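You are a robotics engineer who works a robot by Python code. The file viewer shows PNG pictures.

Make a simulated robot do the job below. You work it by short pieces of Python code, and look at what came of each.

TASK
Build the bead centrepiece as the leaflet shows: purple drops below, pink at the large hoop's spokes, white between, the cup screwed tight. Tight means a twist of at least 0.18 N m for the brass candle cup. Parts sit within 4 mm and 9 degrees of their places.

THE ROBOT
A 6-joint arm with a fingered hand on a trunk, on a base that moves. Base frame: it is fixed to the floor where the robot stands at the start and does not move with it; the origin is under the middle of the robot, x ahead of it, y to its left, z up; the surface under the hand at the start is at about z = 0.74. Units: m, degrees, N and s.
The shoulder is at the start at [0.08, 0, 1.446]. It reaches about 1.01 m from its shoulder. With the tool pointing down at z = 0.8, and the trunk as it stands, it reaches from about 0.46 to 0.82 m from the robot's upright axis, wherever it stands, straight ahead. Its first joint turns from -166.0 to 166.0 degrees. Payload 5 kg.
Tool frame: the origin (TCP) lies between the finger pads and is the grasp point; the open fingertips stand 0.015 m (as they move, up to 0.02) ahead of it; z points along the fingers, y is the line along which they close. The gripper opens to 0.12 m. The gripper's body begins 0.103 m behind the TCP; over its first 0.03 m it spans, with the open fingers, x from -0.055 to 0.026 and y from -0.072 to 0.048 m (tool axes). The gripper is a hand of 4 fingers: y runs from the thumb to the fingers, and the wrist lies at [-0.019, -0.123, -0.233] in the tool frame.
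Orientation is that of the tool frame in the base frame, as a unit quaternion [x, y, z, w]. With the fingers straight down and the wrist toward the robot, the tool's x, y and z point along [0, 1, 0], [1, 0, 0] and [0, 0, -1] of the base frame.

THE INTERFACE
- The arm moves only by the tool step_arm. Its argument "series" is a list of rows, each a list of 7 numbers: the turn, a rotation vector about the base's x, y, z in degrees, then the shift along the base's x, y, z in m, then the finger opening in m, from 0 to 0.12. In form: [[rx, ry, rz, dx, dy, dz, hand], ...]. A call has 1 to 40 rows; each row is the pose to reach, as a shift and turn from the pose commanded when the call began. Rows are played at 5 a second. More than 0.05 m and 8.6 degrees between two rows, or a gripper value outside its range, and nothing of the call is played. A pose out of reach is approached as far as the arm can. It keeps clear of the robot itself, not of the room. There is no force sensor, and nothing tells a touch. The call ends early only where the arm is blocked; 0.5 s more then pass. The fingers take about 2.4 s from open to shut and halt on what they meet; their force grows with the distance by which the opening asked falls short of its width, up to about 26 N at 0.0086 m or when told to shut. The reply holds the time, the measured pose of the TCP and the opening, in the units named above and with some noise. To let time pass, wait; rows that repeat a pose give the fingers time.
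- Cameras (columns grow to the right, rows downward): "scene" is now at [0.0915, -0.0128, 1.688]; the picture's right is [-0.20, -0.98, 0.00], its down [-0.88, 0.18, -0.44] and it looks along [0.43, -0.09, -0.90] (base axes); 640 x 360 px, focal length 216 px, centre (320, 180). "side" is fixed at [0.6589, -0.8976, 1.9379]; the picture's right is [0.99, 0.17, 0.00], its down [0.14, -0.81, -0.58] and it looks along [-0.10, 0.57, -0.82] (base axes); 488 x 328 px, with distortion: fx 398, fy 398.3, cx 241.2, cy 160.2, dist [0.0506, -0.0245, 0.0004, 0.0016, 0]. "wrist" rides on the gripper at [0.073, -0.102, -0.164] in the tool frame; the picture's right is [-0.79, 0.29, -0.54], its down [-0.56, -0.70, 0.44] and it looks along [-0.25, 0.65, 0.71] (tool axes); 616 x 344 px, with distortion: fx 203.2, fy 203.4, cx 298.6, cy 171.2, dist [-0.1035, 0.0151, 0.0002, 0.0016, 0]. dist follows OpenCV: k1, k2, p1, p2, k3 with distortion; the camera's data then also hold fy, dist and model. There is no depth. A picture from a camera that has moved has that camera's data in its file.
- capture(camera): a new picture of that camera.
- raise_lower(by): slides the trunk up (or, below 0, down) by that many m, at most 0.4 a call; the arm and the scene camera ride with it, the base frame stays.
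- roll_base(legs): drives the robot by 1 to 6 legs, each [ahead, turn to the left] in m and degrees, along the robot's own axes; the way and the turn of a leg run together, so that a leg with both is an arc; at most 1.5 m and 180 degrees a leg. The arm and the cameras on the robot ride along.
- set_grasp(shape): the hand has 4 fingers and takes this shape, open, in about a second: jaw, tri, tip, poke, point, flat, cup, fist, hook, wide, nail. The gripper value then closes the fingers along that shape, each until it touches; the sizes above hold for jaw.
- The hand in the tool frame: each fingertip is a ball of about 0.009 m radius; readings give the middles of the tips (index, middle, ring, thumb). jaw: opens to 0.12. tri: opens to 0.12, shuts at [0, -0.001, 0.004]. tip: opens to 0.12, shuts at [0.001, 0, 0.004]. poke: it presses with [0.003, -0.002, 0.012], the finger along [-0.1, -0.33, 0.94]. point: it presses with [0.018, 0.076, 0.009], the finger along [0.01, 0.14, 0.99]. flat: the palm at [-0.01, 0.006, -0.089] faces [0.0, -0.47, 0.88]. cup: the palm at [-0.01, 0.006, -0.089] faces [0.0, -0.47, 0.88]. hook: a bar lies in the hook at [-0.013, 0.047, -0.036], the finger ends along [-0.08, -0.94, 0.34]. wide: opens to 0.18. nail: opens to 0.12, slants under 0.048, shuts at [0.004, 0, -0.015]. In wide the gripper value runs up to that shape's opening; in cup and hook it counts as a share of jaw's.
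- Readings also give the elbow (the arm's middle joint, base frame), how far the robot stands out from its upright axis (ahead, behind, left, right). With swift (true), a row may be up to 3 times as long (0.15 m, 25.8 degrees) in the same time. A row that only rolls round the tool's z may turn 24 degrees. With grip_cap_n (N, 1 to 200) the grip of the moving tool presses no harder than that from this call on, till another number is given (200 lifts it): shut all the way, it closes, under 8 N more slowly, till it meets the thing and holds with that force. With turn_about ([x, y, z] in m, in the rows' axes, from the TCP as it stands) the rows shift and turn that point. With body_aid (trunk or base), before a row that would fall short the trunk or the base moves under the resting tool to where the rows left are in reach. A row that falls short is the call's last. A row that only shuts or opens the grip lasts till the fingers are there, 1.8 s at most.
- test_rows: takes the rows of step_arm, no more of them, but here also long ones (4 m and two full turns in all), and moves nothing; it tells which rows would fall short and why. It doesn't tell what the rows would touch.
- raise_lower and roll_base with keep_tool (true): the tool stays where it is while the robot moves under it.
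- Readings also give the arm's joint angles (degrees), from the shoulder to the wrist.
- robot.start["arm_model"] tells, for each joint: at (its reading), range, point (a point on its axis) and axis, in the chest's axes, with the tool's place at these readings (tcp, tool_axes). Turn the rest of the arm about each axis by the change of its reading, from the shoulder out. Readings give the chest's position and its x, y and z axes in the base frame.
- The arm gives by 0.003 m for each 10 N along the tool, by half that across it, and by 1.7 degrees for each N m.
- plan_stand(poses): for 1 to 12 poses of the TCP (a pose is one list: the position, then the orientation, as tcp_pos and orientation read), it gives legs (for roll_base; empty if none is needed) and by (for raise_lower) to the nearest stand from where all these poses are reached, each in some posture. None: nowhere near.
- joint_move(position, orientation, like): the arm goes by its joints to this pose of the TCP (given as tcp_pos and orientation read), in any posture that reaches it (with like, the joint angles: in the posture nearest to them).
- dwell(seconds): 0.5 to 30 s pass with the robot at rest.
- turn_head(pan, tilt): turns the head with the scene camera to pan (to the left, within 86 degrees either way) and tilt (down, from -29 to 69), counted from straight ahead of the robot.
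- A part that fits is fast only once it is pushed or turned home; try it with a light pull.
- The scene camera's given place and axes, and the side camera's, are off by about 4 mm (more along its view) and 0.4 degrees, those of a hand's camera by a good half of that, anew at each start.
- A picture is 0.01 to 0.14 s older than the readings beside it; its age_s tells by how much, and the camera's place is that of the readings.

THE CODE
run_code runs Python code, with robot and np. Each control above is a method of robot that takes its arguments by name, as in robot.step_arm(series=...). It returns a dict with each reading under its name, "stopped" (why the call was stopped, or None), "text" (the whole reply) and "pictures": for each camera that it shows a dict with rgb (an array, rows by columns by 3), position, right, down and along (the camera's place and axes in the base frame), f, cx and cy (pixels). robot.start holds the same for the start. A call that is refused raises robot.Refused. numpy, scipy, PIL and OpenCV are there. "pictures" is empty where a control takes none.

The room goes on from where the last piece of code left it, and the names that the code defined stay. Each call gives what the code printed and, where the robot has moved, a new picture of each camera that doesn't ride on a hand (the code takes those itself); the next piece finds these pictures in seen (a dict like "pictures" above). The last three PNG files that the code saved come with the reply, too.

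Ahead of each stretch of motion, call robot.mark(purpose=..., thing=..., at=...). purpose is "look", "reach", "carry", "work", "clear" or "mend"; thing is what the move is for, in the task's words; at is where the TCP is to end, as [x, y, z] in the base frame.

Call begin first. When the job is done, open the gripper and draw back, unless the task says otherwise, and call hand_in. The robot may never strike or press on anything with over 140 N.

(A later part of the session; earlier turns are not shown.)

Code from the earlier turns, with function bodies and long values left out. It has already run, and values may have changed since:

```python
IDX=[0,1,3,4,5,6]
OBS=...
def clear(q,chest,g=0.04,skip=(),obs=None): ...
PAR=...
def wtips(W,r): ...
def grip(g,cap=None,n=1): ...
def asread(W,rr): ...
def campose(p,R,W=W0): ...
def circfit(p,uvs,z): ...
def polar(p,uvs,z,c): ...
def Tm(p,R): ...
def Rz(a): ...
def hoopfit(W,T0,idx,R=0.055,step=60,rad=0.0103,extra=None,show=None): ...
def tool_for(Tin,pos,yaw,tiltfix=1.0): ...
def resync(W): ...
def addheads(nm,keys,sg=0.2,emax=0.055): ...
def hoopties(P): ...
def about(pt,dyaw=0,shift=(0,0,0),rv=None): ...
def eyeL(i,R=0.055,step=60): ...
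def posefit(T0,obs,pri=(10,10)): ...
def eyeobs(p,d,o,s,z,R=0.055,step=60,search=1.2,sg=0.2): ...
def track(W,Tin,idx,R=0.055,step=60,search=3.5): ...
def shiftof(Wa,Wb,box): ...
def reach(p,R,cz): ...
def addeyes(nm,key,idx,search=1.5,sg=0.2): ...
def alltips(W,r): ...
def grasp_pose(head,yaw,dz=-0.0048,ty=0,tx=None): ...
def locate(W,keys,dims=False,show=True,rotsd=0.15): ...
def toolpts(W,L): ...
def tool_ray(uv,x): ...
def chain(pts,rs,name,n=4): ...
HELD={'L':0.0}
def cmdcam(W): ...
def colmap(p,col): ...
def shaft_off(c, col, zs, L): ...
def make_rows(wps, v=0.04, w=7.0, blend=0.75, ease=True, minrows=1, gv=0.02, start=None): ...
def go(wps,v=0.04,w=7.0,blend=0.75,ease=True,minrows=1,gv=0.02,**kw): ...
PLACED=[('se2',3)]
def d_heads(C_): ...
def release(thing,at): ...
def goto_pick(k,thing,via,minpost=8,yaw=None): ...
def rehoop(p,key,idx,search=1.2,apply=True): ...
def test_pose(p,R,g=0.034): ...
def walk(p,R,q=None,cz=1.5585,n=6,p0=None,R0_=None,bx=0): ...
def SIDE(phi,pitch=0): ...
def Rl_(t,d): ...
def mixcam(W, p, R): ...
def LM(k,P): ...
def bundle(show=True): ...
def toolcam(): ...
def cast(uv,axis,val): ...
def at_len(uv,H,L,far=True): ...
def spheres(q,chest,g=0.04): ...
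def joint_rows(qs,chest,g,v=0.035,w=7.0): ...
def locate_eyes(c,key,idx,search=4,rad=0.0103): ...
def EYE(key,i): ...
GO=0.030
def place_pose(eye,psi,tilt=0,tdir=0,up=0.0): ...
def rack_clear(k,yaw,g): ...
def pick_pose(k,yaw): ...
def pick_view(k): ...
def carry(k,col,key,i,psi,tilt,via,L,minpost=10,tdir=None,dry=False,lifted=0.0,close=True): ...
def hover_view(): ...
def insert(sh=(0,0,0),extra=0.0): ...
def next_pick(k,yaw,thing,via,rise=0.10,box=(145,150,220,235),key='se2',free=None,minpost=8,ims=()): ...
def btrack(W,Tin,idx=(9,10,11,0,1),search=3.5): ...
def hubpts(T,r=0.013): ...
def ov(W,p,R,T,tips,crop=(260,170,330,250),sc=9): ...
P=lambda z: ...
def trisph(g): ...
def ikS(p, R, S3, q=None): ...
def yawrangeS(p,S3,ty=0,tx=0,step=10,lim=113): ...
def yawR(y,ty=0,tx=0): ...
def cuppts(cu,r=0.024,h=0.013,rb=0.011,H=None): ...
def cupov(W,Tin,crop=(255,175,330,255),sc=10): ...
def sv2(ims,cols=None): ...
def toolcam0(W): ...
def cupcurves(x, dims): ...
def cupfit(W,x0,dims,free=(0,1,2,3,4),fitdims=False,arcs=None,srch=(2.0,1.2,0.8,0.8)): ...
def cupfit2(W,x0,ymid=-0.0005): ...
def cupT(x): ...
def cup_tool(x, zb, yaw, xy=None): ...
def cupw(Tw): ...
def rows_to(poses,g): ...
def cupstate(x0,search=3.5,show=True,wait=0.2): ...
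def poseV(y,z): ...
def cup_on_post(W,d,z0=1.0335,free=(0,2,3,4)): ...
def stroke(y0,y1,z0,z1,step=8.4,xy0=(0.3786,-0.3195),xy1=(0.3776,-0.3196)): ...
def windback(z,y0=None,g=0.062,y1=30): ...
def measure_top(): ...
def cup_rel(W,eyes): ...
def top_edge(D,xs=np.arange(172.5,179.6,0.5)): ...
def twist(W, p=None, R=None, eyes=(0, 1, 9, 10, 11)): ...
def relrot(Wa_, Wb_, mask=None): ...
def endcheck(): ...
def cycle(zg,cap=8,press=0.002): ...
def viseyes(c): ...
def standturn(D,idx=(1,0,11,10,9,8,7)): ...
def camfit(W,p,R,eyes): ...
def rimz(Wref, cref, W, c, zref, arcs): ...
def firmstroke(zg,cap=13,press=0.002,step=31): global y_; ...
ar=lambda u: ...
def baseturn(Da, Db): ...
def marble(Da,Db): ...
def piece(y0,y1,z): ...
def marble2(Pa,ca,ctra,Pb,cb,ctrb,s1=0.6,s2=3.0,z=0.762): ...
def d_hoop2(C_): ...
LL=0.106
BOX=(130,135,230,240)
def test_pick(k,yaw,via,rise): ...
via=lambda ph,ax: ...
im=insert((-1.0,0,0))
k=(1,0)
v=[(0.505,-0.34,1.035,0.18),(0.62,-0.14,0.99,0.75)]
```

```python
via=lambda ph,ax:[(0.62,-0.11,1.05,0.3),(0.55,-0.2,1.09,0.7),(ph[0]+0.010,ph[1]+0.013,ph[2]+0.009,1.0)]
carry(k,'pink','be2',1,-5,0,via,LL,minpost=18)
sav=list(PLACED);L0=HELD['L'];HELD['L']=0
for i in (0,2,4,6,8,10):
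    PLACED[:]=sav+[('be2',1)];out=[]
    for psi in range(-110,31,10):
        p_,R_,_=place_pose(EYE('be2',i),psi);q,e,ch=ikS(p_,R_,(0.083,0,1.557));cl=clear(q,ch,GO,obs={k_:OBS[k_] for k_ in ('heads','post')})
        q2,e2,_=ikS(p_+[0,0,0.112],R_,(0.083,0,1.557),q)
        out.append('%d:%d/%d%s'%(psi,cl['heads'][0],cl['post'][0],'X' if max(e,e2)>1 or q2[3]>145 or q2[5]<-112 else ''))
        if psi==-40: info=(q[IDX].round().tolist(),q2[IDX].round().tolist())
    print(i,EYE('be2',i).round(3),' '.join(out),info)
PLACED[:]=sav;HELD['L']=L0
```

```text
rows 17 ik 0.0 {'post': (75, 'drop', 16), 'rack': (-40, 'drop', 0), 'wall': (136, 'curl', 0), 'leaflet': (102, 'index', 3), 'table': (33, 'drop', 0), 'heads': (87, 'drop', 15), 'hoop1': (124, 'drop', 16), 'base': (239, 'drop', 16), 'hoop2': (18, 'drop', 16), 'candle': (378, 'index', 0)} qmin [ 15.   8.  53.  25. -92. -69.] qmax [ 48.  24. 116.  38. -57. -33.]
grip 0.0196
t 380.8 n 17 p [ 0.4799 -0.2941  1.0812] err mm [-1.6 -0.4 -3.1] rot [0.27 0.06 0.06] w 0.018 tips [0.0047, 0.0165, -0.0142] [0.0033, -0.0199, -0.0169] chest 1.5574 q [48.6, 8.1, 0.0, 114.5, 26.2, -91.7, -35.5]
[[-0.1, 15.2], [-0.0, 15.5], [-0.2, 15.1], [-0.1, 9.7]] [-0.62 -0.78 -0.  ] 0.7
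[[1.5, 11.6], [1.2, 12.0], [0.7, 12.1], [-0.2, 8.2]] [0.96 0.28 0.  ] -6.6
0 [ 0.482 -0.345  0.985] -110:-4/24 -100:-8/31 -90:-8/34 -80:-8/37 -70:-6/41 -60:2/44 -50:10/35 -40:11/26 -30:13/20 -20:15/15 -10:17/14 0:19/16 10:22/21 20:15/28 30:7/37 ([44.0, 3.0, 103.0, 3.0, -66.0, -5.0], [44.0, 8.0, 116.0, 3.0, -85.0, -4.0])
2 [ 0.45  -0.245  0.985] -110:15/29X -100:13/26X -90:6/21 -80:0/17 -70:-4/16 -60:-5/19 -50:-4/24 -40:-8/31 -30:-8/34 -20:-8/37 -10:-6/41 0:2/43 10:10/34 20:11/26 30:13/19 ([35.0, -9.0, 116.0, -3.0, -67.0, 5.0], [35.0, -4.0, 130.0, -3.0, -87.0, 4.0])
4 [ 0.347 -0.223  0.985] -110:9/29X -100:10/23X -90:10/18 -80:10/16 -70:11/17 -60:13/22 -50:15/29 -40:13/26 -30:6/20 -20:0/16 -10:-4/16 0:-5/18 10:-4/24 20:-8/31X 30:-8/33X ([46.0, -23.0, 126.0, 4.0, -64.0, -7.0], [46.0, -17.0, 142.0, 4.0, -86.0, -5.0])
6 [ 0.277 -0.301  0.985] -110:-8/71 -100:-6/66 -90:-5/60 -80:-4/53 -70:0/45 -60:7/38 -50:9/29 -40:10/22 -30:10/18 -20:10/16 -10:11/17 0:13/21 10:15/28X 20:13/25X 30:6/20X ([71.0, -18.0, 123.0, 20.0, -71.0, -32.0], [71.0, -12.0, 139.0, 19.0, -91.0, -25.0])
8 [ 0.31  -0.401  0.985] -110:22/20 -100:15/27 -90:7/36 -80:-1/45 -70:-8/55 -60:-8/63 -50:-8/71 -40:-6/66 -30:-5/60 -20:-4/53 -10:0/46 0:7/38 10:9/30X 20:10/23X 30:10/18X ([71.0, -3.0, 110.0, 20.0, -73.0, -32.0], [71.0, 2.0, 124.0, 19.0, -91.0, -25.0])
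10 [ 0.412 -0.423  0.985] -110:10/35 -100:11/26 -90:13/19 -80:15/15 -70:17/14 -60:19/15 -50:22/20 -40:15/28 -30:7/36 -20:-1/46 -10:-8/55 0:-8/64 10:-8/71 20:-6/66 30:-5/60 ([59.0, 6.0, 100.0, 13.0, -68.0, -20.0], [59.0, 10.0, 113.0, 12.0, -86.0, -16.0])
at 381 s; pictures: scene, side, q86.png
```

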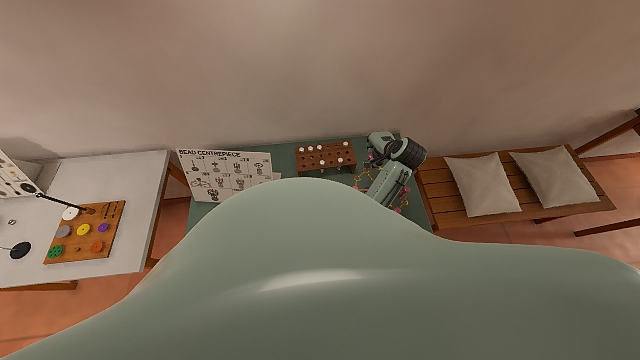

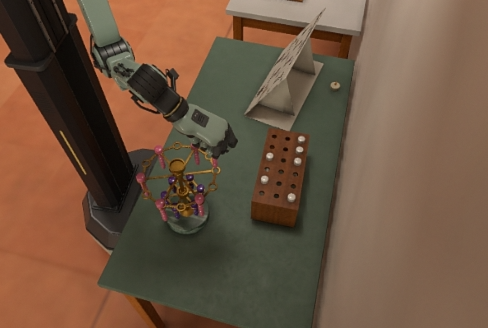

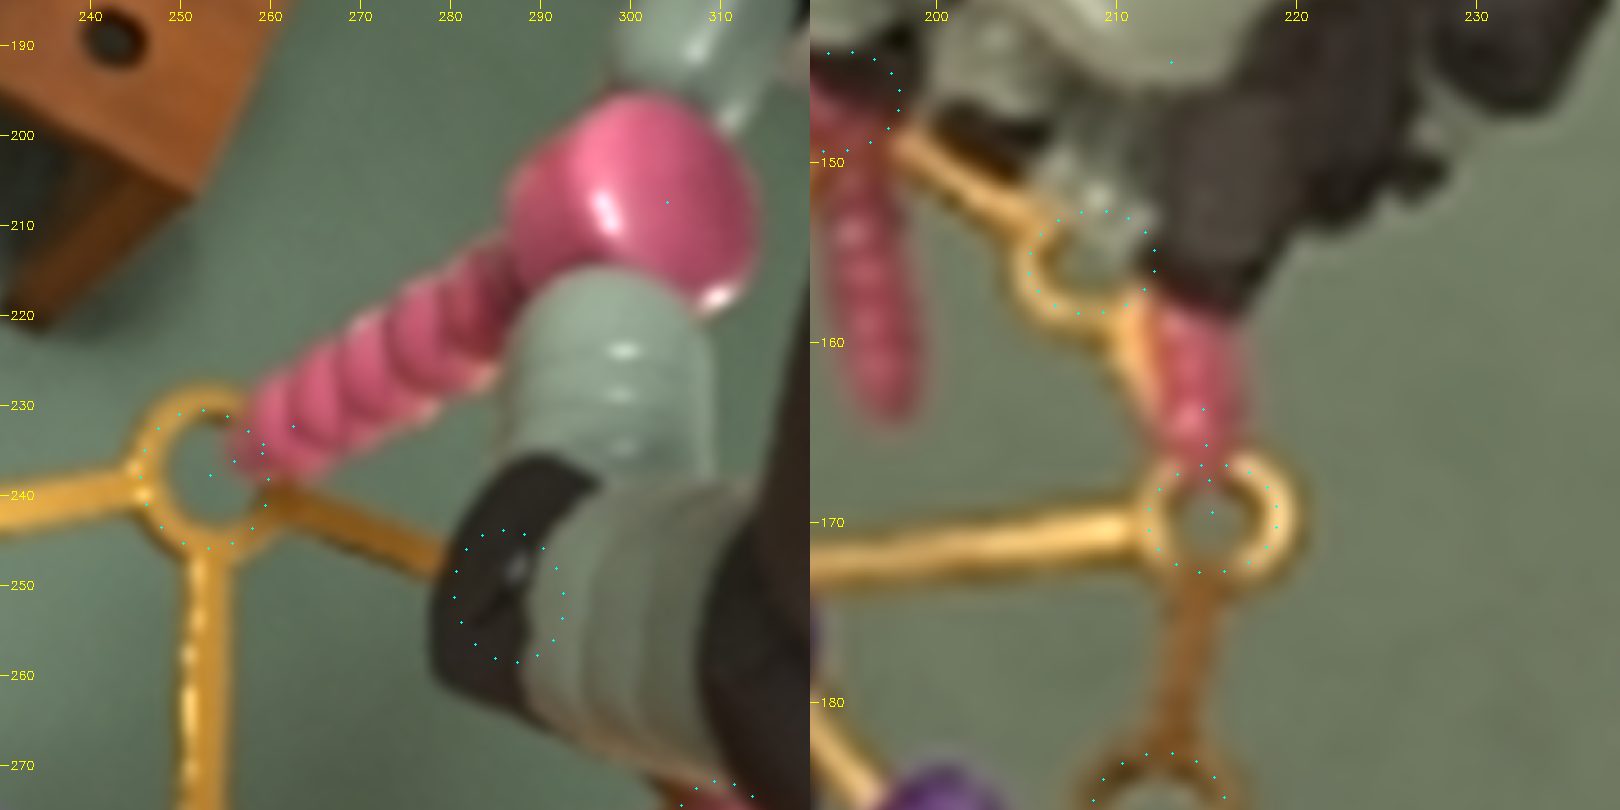

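```python
for psi in (-95,-85,-70,-55,-45):
    p_,R_,_=place_pose(EYE('be2',4),psi)
    rows=rows_to([(p_+[0.05,0,0.115],R_),(p_+[0,0,0.11],R_),(p_+[0,0,0.05],R_),(p_,R_)],0.0);print(psi,robot.test_rows(series=rows)['text'].split('\n')[0][:170])
im=insert((0,0,0))
k=(2,2);v=[(0.53,-0.26,1.025,0.25),(0.66,-0.17,0.975,0.8)]
assert test_pick(k,-25,v,0.042)
next_pick(k,-25,'white drop',v,rise=0.042,box=BOX,key='be2',free=[0,6,4,8,2],minpost=12,ims=[im])
```

```text
-95 every row is in reach
-85 would fall short: row 4 (row 4: the arm would meet the robot's body; short by 0.039 m and 0.0 degrees; the last pose is in reach with the trunk moved by -0.1 m; with body
-70 would fall short: row 3, 4 (row 3: the arm would meet the robot's body; short by 0.049 m and 0.0 degrees; the last pose is in reach with the trunk moved by -0.15 m; with 
-55 would fall short: row 3, 4 (row 3: the arm would meet the robot's body; short by 0.06 m and 0.0 degrees; no clear posture reaches the last pose from here; it does with th
-45 would fall short: row 3, 4 (row 3: the arm would meet the robot's body; short by 0.046 m and 0.0 degrees; the last pose is in reach with the trunk moved by -0.15 m; with 
t 383.1 n 10 p [ 0.4798 -0.2928  0.9793] err mm [-1.7  0.9 -1.5] rot [ 0.19 -0.02  0.06] w 0.018 tips [0.0047, 0.0165, -0.0142] [0.0033, -0.0199, -0.0169] chest 1.5574 q [48.5, 3.6, 0.0, 101.9, 26.9, -76.4, -43.1]
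head change 0.014 err 2.4
rows 15 ik 0.0 {'post': (23, 'thumb', 0), 'rack': (-15, 'thumbtip', 14), 'wall': (88, 'index', 11), 'leaflet': (95, 'cam', 14), 'table': (119, 'thumbtip', 14), 'heads': (1, 'thumbtip', 0), 'hoop1': (112, 'thumbtip', 0), 'base': (229, 'thumbtip', 0), 'hoop2': (9, 'thumbtip', 0), 'candle': (463, 'cam', 14)} qmin [ 11.   4.  54. -14. -81. -42.] qmax [ 48.  23. 108.  27. -39.  22.]
every row is in reach
fingertips at the last pose, as now bent (base frame): [[0.73, -0.141, 0.866], [0.702, -0.146, 0.917], [0.69, -0.165, 0.926], [0.695, -0.1
rows 15 ik 0.0 {'post': (23, 'thumb', 0), 'rack': (-15, 'thumbtip', 14), 'wall': (88, 'index', 11), 'leaflet': (95, 'cam', 14), 'table': (119, 'thumbtip', 14), 'heads': (1, 'thumbtip', 0), 'hoop1': (112, 'thumbtip', 0), 'base': (229, 'thumbtip', 0), 'hoop2': (9, 'thumbtip', 0), 'candle': (463, 'cam', 14)} qmin [ 11.   4.  54. -14. -81. -42.] qmax [ 48.  23. 108.  27. -39.  22.]
t 387.9 n 15 p [ 0.714  -0.1378  0.8517] err mm [ 0.4  1.5 -0. ] rot [ 0.05 -0.    0.25] w 0.0292 tips [0.0037, 0.024, -0.014] [0.0031, -0.0254, -0.0166] chest 1.5574 q [11.3, 22.7, 0.0, 53.8, -13.5, -38.6, 21.1]
n 2 true-cam [-0.01  0.27  1.45 -0.02 -0.    0.04] rms 0.05
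hoop moved [-0.08  0.02 -0.04] res [ 0.02  0.04  0.09  0.1  -0.08  0.12 -0.09 -0.13  0.06 -0.16]
at 388 s; pictures: scene, side, q87.png
```

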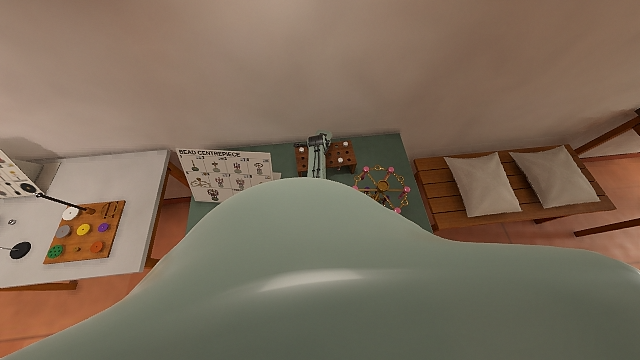

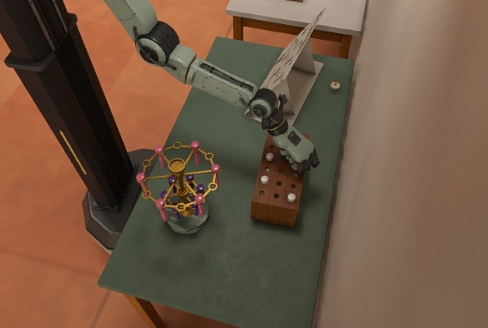

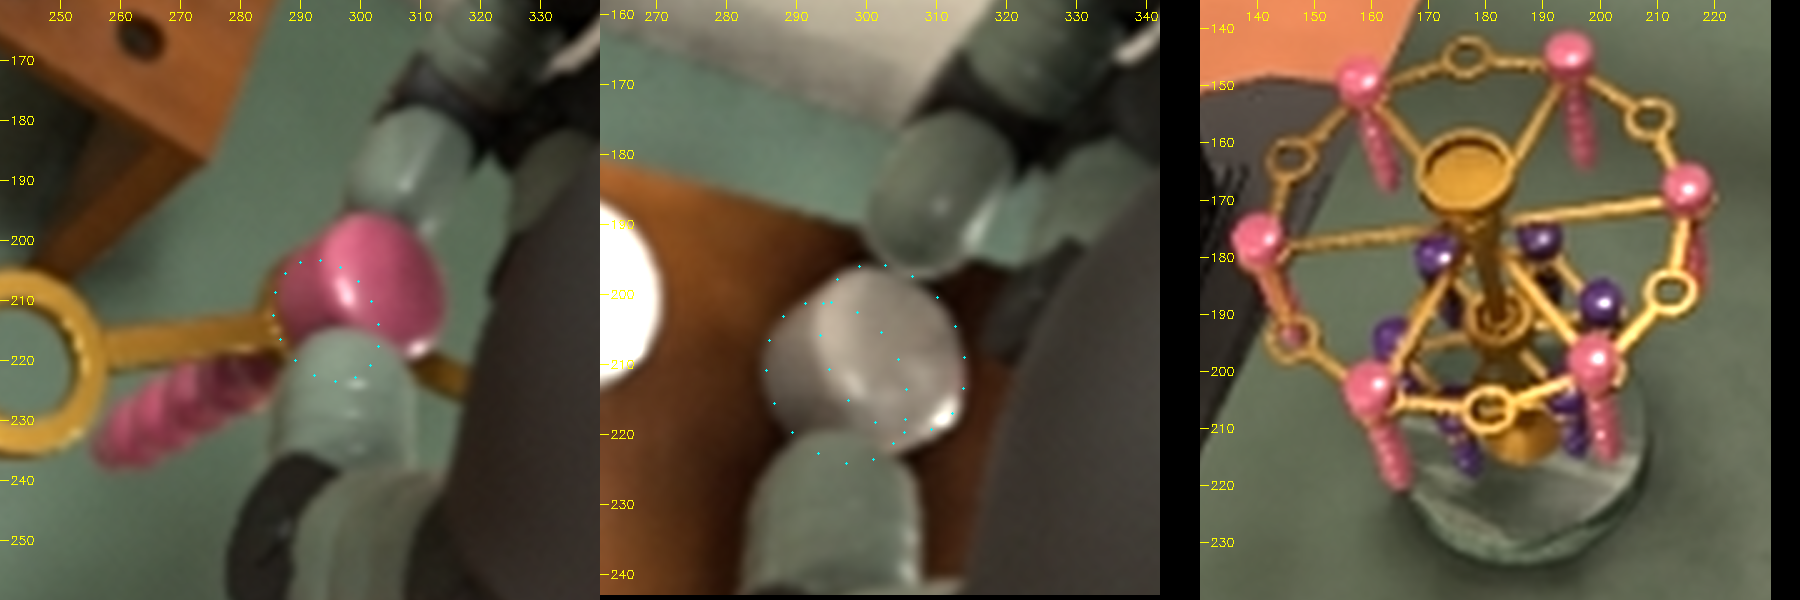

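```python
via=lambda ph,ax:[(0.62,-0.175,1.05,0.2),(0.51,-0.222,1.098,0.5),(0.38,-0.263,1.10,0.85),(ph[0]+0.016,ph[1]+0.005,ph[2]+0.011,1.0)]
carry(k,'white','be2',6,-38,0,via,LL,minpost=18)
```

```text
rows 21 ik 0.0 {'post': (29, 'drop', 17), 'rack': (-31, 'drop', 0), 'wall': (90, 'index', 0), 'leaflet': (96, 'cam', 0), 'table': (33, 'drop', 0), 'heads': (24, 'drop', 15), 'hoop1': (124, 'drop', 20), 'base': (239, 'drop', 20), 'hoop2': (18, 'drop', 20), 'candle': (465, 'cam', 0)} qmin [ 11. -13.  55. -14. -90. -27.] qmax [ 71.  23. 138.  20. -39.  22.]
grip 0.0197
t 393.3 n 21 p [ 0.2772 -0.3031  1.0812] err mm [ 0.5  1.9 -3.1] rot [ 0.29 -0.17  0.11] w 0.0179 tips [0.0044, 0.017, -0.0141] [0.0027, -0.0205, -0.0172] chest 1.5574 q [71.7, -12.7, 0.0, 136.8, 20.9, -89.9, -27.4]
[[-3.0, 12.9], [-4.2, 11.2], [-3.4, 12.2], [-3.5, 9.2]] [-0.95 -0.32 -0.  ] 3.4
[[-0.4, 18.2], [-0.0, 18.4], [-0.1, 19.1], [-1.9, 10.8]] [0.84 0.54 0.  ] -4.1
at 393 s; pictures: scene, side, q88.png
```

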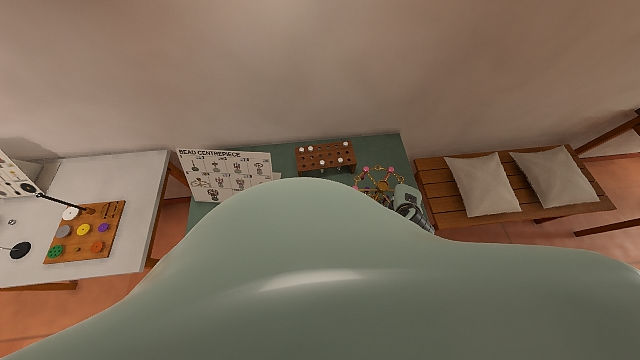

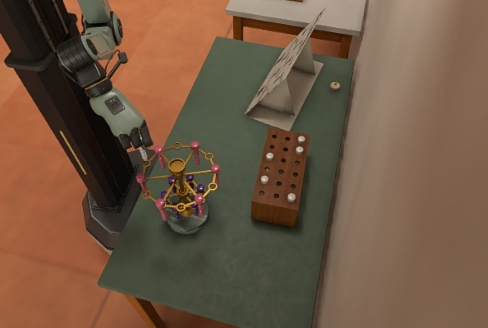

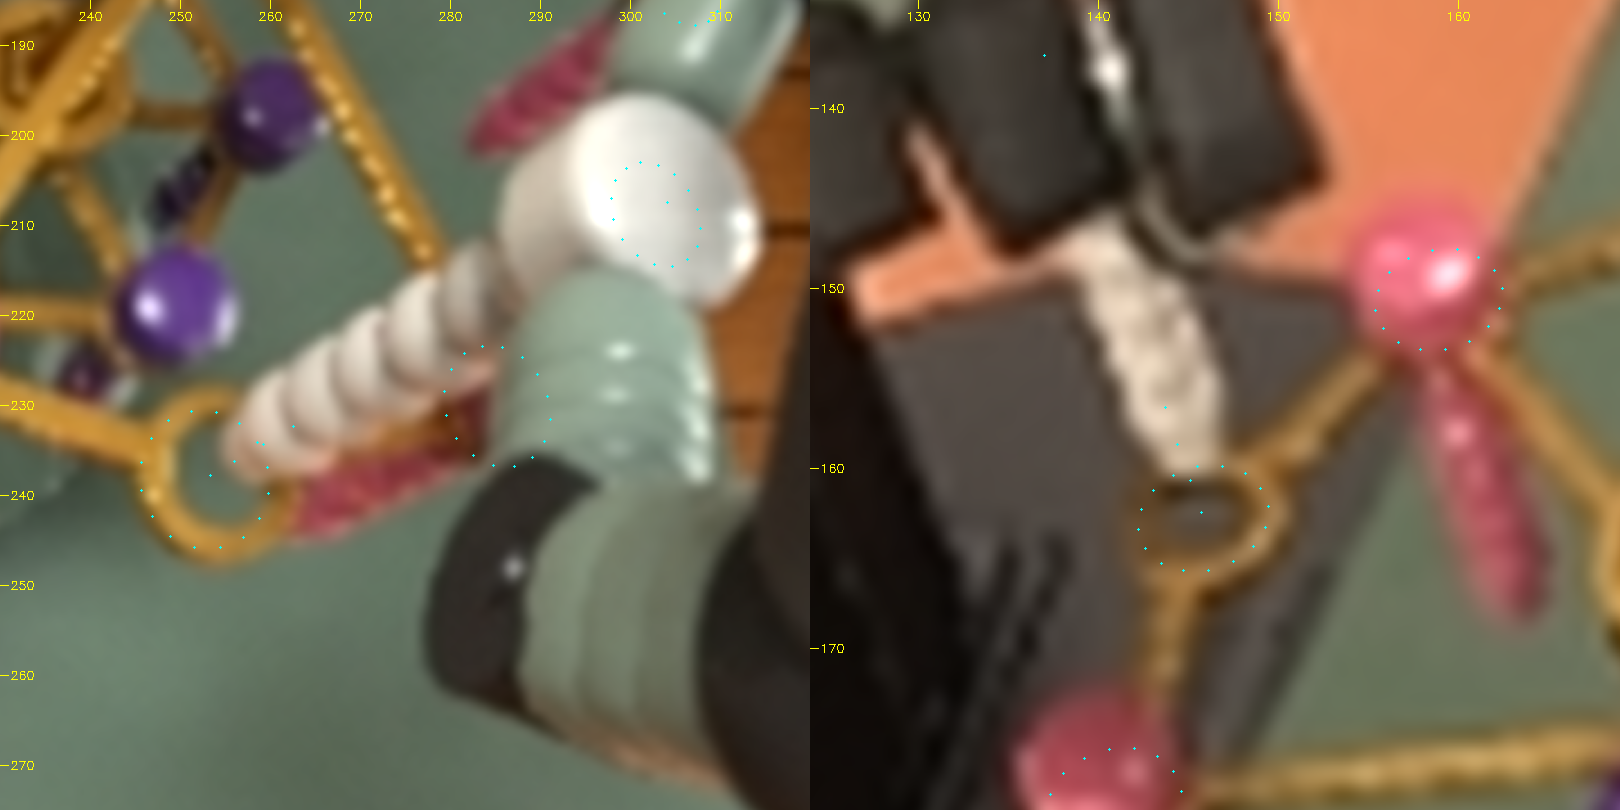

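```python
im=insert((-1.2,-0.4,0),extra=-0.0007)
k=(2,5);v=[(0.345,-0.295,1.06,0.1),(0.58,-0.28,1.02,0.7)]
assert test_pick(k,-45,v,0.06)
next_pick(k,-45,'white drop',v,rise=0.06,box=BOX,key='be2',free=[0,4,8,2],minpost=12,ims=[im])
```

```text
t 395.6 n 10 p [ 0.2752 -0.3046  0.9795] err mm [-0.3  0.8 -2. ] rot [0.39 0.14 0.11] w 0.0179 tips [0.0044, 0.017, -0.0141] [0.0027, -0.0205, -0.0172] chest 1.5574 q [72.0, -17.6, 0.0, 122.5, 22.1, -72.3, -34.6]
head change 0.007 err 2.2
rows 20 ik 0.0 {'post': (23, 'index', 0), 'rack': (-15, 'thumbtip', 19), 'wall': (88, 'index', 16), 'leaflet': (215, 'cam', 18), 'table': (119, 'thumbtip', 19), 'heads': (2, 'thumbtip', 0), 'hoop1': (112, 'indextip', 0), 'base': (230, 'indextip', 0), 'hoop2': (12, 'thumbtip', 0), 'candle': (545, 'cam', 19)} qmin [ 21. -18.  38. -26. -82. -34.] qmax [ 72.  32. 132.  22. -36.  41.]
every row is in reach
fingertips at the last pose, as now bent (base frame): [[0.72, -0.285, 0.865], [0.693, -0.28, 0.917], [0.675, -0.294, 0.926], [0.692, -0.2
rows 20 ik 0.0 {'post': (23, 'index', 0), 'rack': (-15, 'thumbtip', 19), 'wall': (88, 'index', 16), 'leaflet': (215, 'cam', 18), 'table': (119, 'thumbtip', 19), 'heads': (2, 'thumbtip', 0), 'hoop1': (112, 'indextip', 0), 'base': (230, 'indextip', 0), 'hoop2': (12, 'thumbtip', 0), 'candle': (545, 'cam', 19)} qmin [ 21. -18.  38. -26. -82. -34.] qmax [ 72.  32. 132.  22. -36.  41.]
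t 401.4 n 20 p [ 0.7054 -0.2773  0.8513] err mm [-0.5  0.  -0.4] rot [ 0.3  -0.08  0.29] w 0.0314 tips [0.0035, 0.0255, -0.015] [0.0032, -0.0251, -0.0174] chest 1.5567 q [20.9, 31.8, 0.0, 38.3, -25.4, -35.9, 39.9]
no locate operands could not be broadcast together with shapes (1,0) (3,) 
hoop moved [ 0.17 -0.25  0.07] res [ 0.06  0.07 -0.11  0.2  -0.04 -0.14  0.07 -0.14]
at 401 s; pictures: scene, side, q89.png
```

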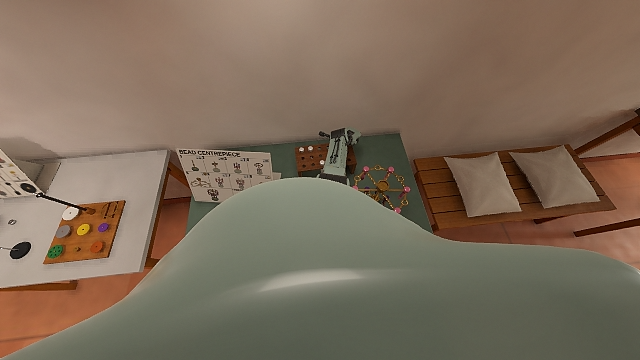

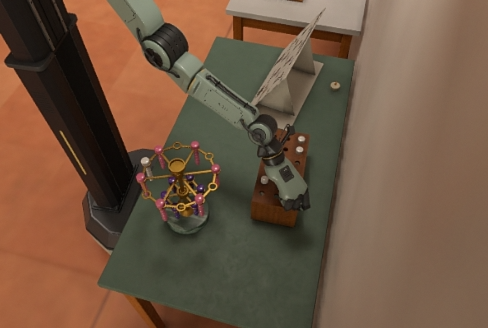

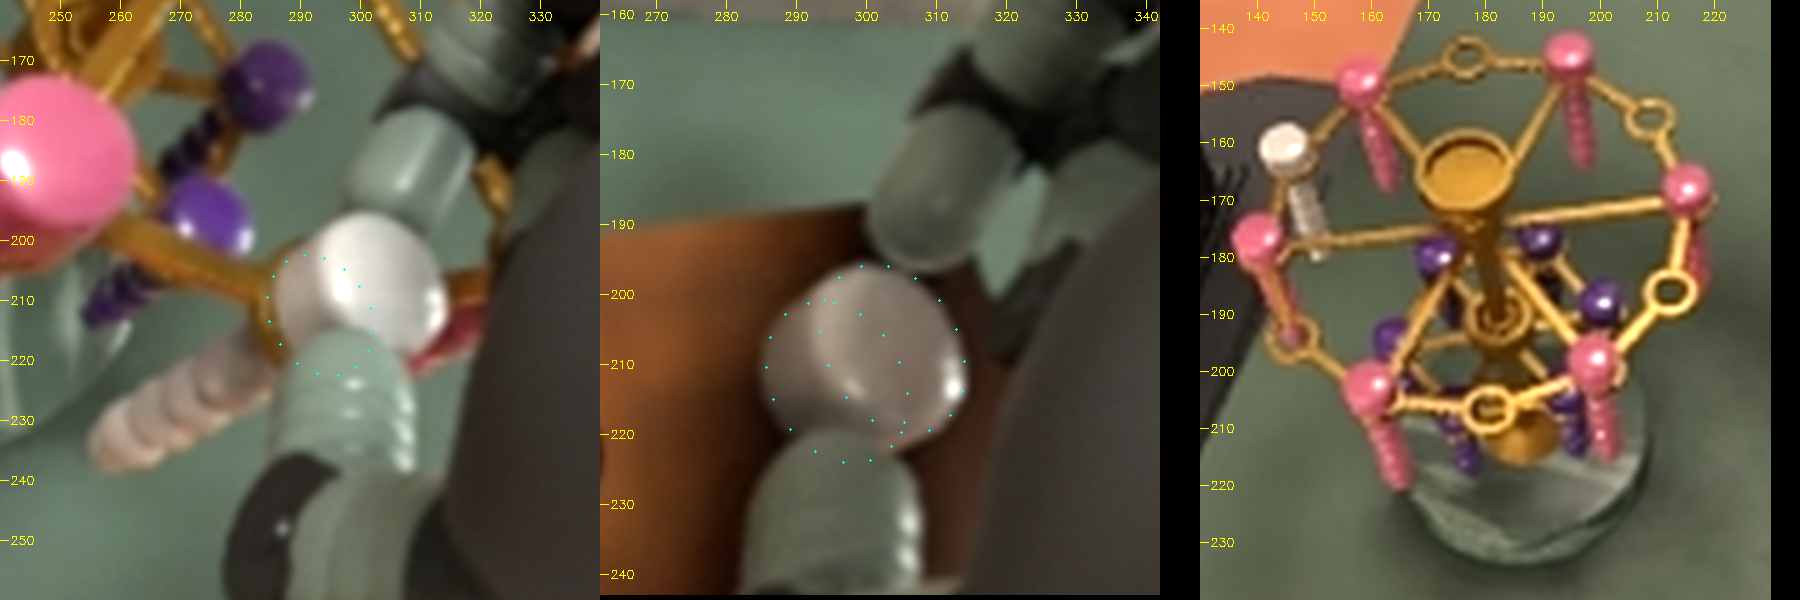

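```python
PAR['be2']=np.array([0.3797,-0.3229,0.9837,-11.93,0.105])
via=lambda ph,ax:[(0.62,-0.335,1.05,0.3),(0.50,-0.425,1.098,0.7),(ph[0]+0.016,ph[1]-0.003,ph[2]+0.013,1.0)]
carry(k,'white','be2',10,-45,0,via,LL,minpost=18)
```

```text
rows 17 ik 0.0 {'post': (75, 'drop', 16), 'rack': (-31, 'drop', 0), 'wall': (90, 'index', 0), 'leaflet': (215, 'cam', 0), 'table': (33, 'drop', 0), 'heads': (23, 'drop', 14), 'hoop1': (124, 'drop', 16), 'base': (239, 'drop', 16), 'hoop2': (18, 'drop', 16), 'candle': (547, 'cam', 0)} qmin [ 21.   9.  40. -26. -84. -10.] qmax [ 57.  31. 113.   8. -37.  40.]
grip 0.0192
t 406.8 n 17 p [ 0.4105 -0.4261  1.0831] err mm [-1.1  0.5 -1.2] rot [ 0.3  -0.08  0.29] w 0.018 tips [0.0043, 0.0171, -0.0148] [0.0028, -0.0196, -0.0167] chest 1.5572 q [57.4, 9.3, 0.0, 112.9, 8.3, -83.6, -10.7]
[[1.1, 18.1], [1.1, 18.4], [1.0, 19.2], [-0.1, 14.4]] [-0.98 -0.2  -0.  ] 6.8
[[-4.3, 12.9], [-3.8, 13.5], [-3.7, 10.6], [-3.0, 6.1]] [0.89 0.46 0.  ] -7.9
at 407 s; pictures: scene, side, q90.png
```

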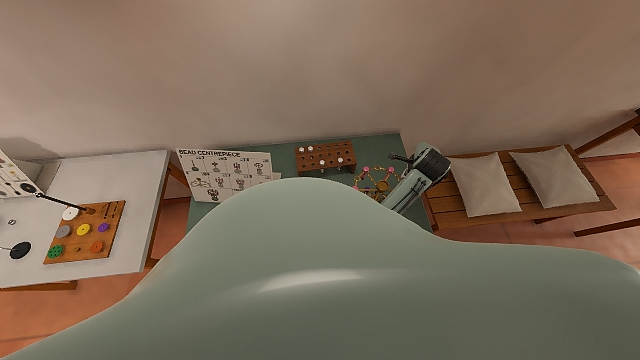

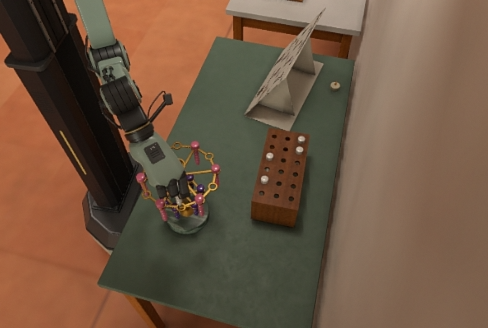

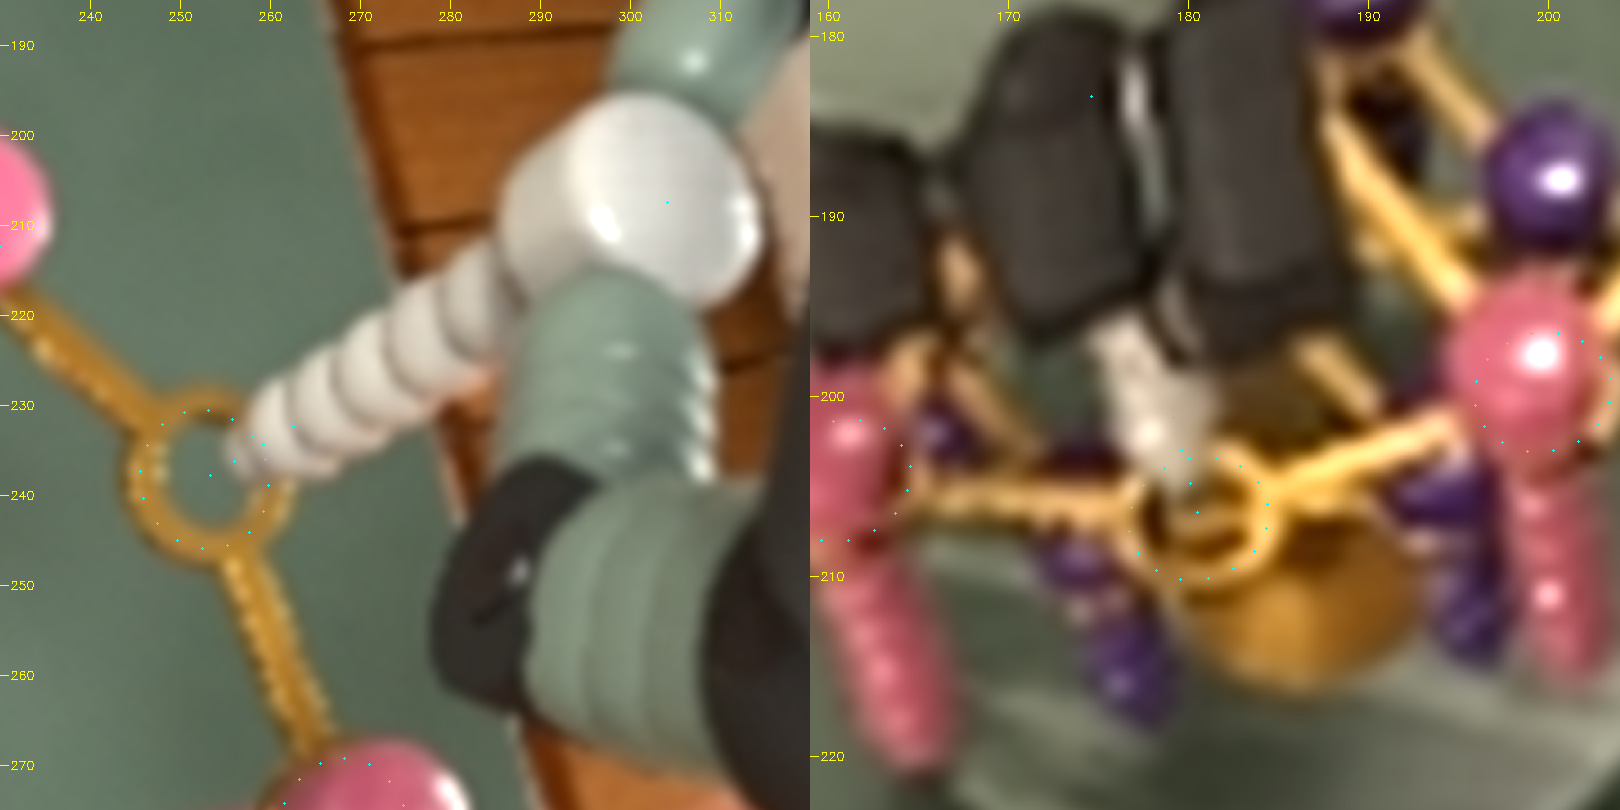

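```python
im=insert((0.3,0.2,0))
k=(0,4);v=[(0.465,-0.385,1.04,0.25),(0.575,-0.27,1.0,0.75)]
assert test_pick(k,-85,v,0.048)
next_pick(k,-85,'white drop',v,rise=0.048,box=BOX,key='be2',free=None,minpost=12,ims=[im])
```

```text
t 409.3 n 10 p [ 0.4109 -0.4258  0.98  ] err mm [-1.   0.6 -0.8] rot [0.36 0.07 0.29] w 0.018 tips [0.0043, 0.0171, -0.0148] [0.0028, -0.0196, -0.0167] chest 1.5572 q [57.3, 5.0, 0.0, 100.4, 8.9, -67.0, -13.3]
head change 0.008 err 1.4
rows 16 ik 0.0 {'post': (25, 'thumb', 0), 'rack': (-15, 'thumbtip', 15), 'wall': (170, 'cam', 11), 'leaflet': (154, 'wrist', 15), 'table': (119, 'thumbtip', 15), 'heads': (1, 'thumbtip', 0), 'hoop1': (112, 'thumbtip', 0), 'base': (176, 'curl', 15), 'hoop2': (11, 'thumbtip', 0), 'candle': (512, 'cam', 15)} qmin [ 11.   5.  54. -41. -82. -12.] qmax [ 57.  22. 108.   8. -68.  87.]
every row is in reach
fingertips at the last pose, as now bent (base frame): [[0.618, -0.241, 0.866], [0.601, -0.22, 0.918], [0.579, -0.219, 0.926], [0.614, -0.
rows 16 ik 0.0 {'post': (25, 'thumb', 0), 'rack': (-15, 'thumbtip', 15), 'wall': (170, 'cam', 11), 'leaflet': (154, 'wrist', 15), 'table': (119, 'thumbtip', 15), 'heads': (1, 'thumbtip', 0), 'hoop1': (112, 'thumbtip', 0), 'base': (176, 'curl', 15), 'hoop2': (11, 'thumbtip', 0), 'candle': (512, 'cam', 15)} qmin [ 11.   5.  54. -41. -82. -12.] qmax [ 57.  22. 108.   8. -68.  87.]
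t 414.3 n 16 p [ 0.6146 -0.2252  0.8508] err mm [ 0.9  0.6 -0.9] rot [-0.13 -0.12  0.16] w 0.0308 tips [0.0027, 0.0236, -0.0151] [0.0031, -0.0249, -0.0164] chest 1.5575 q [10.6, 22.0, 0.0, 54.7, -40.9, -69.6, 86.5]
n 2 true-cam [ 0.78 -0.4   1.18  0.   -0.01  0.27] rms 0.05
at 414 s; pictures: scene, side, q91.png
```

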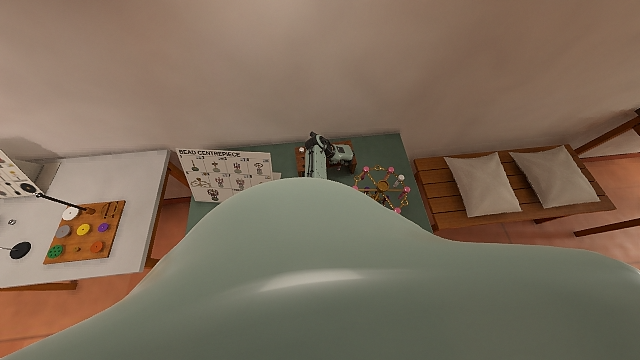

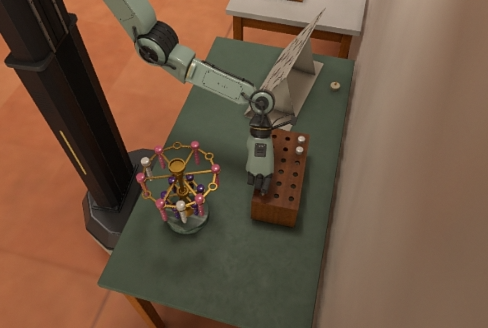

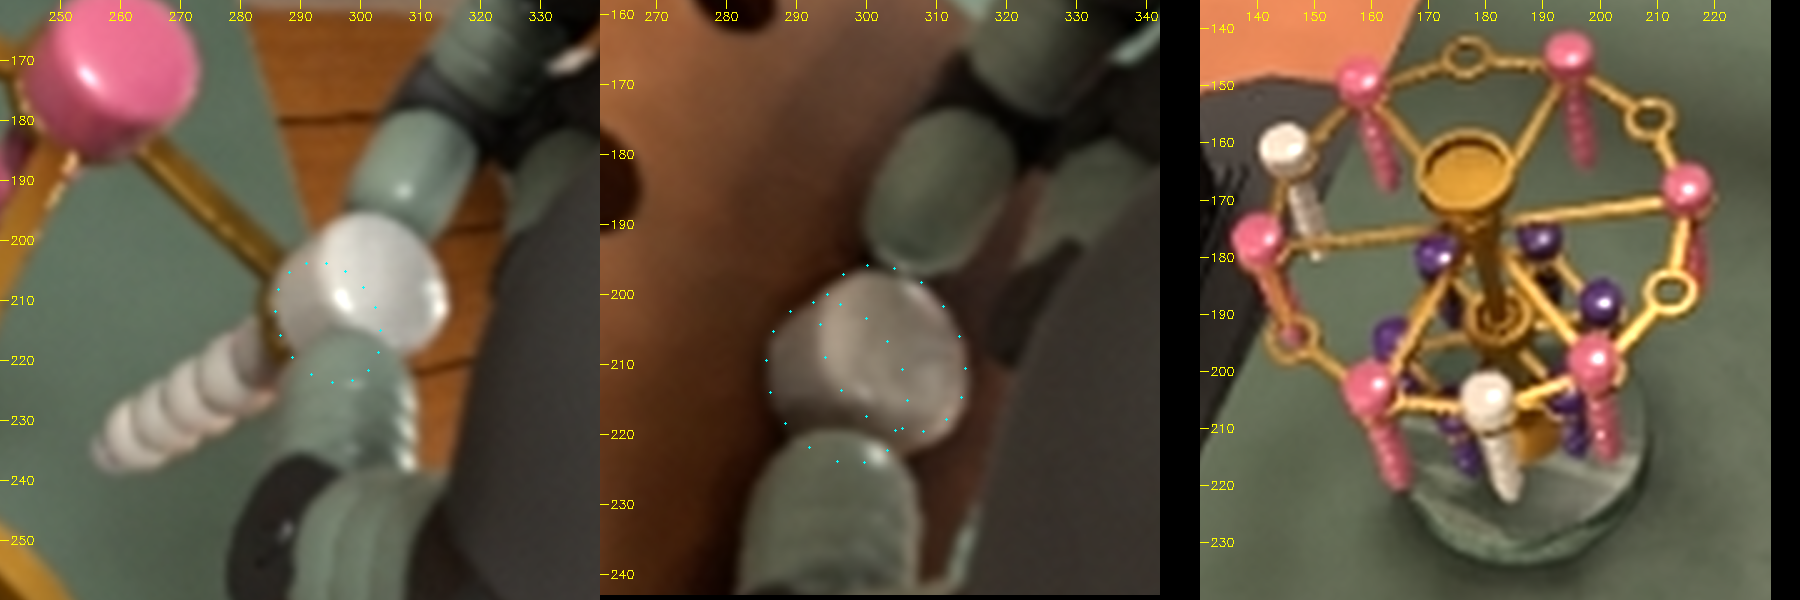

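```python
via=lambda ph,ax:[(0.565,-0.28,1.06,0.15),(0.485,-0.345,1.10,0.4),(0.39,-0.383,1.10,0.75),(ph[0]+0.017,ph[1]+0.005,ph[2]+0.011,1.0)]
carry(k,'white','be2',8,-102,0,via,LL,minpost=18)
```

```text
rows 18 ik 0.0 {'post': (29, 'drop', 14), 'rack': (-32, 'drop', 0), 'wall': (170, 'cam', 0), 'leaflet': (155, 'wrist', 0), 'table': (33, 'drop', 0), 'heads': (25, 'drop', 15), 'hoop1': (124, 'drop', 17), 'base': (178, 'curl', 0), 'hoop2': (18, 'drop', 17), 'candle': (514, 'cam', 0)} qmin [  11.    2.   55.  -41. -101.   42.] qmax [ 49.  22. 122. -31. -70.  86.]
grip 0.0206
t 419.0 n 18 p [ 0.3042 -0.4032  1.0816] err mm [-1.7 -0.6 -2.7] rot [-0.15 -0.01  0.28] w 0.0179 tips [0.0043, 0.0165, -0.015] [0.0033, -0.0201, -0.017] chest 1.557 q [49.0, 1.7, 0.0, 122.3, -30.6, -96.4, 41.6]
[[-2.7, 15.0], [-1.1, 17.6], [0.1, 20.2], [-0.5, 13.8]] [-0.7   0.71 -0.  ] 6.6
[[-0.3, 12.0], [-0.7, 11.0], [-1.5, 12.0], [-1.4, 8.6]] [0.82 0.57 0.  ] -8.8
at 419 s; pictures: scene, side, q92.png
```

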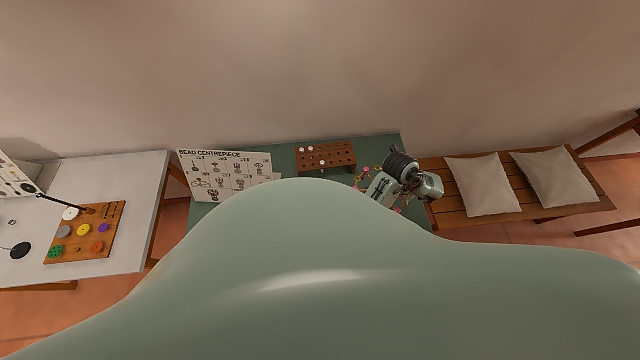

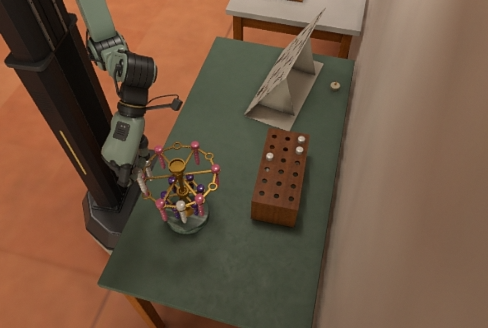

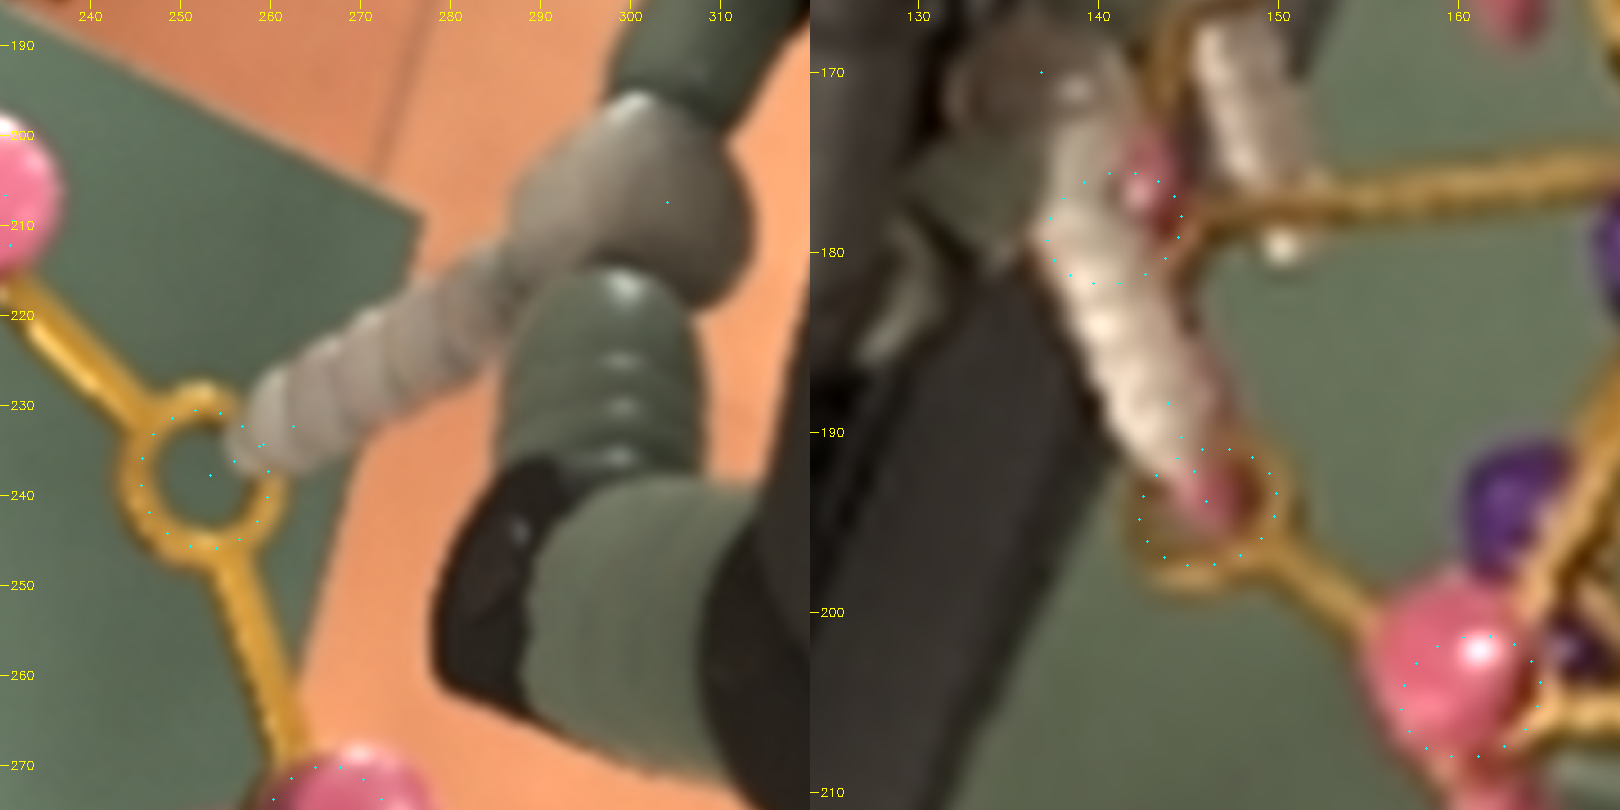

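```python
im=insert((0.9,0.6,0))
k=(0,2);v=[(0.36,-0.37,1.06,0.1),(0.55,-0.2,1.025,0.7)]
assert test_pick(k,-88,v,0.06)
next_pick(k,-88,'white drop',v,rise=0.06,box=BOX,key='be2',free=None,minpost=12,ims=[im])
```

```text
t 421.5 n 10 p [ 0.3064 -0.4022  0.9792] err mm [-0.4 -0.2 -1.6] rot [-0.19 -0.35  0.18] w 0.0178 tips [0.0043, 0.0165, -0.015] [0.0033, -0.0201, -0.017] chest 1.557 q [48.8, -3.1, 0.0, 109.3, -30.8, -81.0, 51.0]
head change 0.014 err 1.7
rows 20 ik 0.0 {'post': (26, 'thumb', 0), 'rack': (-15, 'thumbtip', 19), 'wall': (168, 'cam', 15), 'leaflet': (71, 'wrist', 19), 'table': (119, 'thumbtip', 19), 'heads': (2, 'thumbtip', 0), 'hoop1': (112, 'thumbtip', 0), 'base': (214, 'curl', 19), 'hoop2': (11, 'thumbtip', 0), 'candle': (439, 'cam', 19)} qmin [   0.   -2.   54.  -41. -102.   47.] qmax [ 49.  23. 117. -31. -78.  97.]
every row is in reach
fingertips at the last pose, as now bent (base frame): [[0.622, -0.149, 0.866], [0.605, -0.127, 0.917], [0.583, -0.125, 0.926], [0.619, -0
rows 20 ik 0.0 {'post': (26, 'thumb', 0), 'rack': (-15, 'thumbtip', 19), 'wall': (168, 'cam', 15), 'leaflet': (71, 'wrist', 19), 'table': (119, 'thumbtip', 19), 'heads': (2, 'thumbtip', 0), 'hoop1': (112, 'thumbtip', 0), 'base': (214, 'curl', 19), 'hoop2': (11, 'thumbtip', 0), 'candle': (439, 'cam', 19)} qmin [   0.   -2.   54.  -41. -102.   47.] qmax [ 49.  23. 117. -31. -78.  97.]
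t 427.3 n 20 p [ 0.6164 -0.1327  0.8522] err mm [-1.3  0.9  0.5] rot [-0.13 -0.53  0.19] w 0.03 tips [0.0037, 0.0236, -0.0136] [0.0034, -0.0248, -0.0172] chest 1.5581 q [0.1, 22.3, 0.0, 54.4, -40.6, -78.0, 97.2]
n 2 true-cam [ 0.82  0.07  1.49  0.   -0.   -0.02] rms 0.02
at 427 s; pictures: scene, side, q93.png
```

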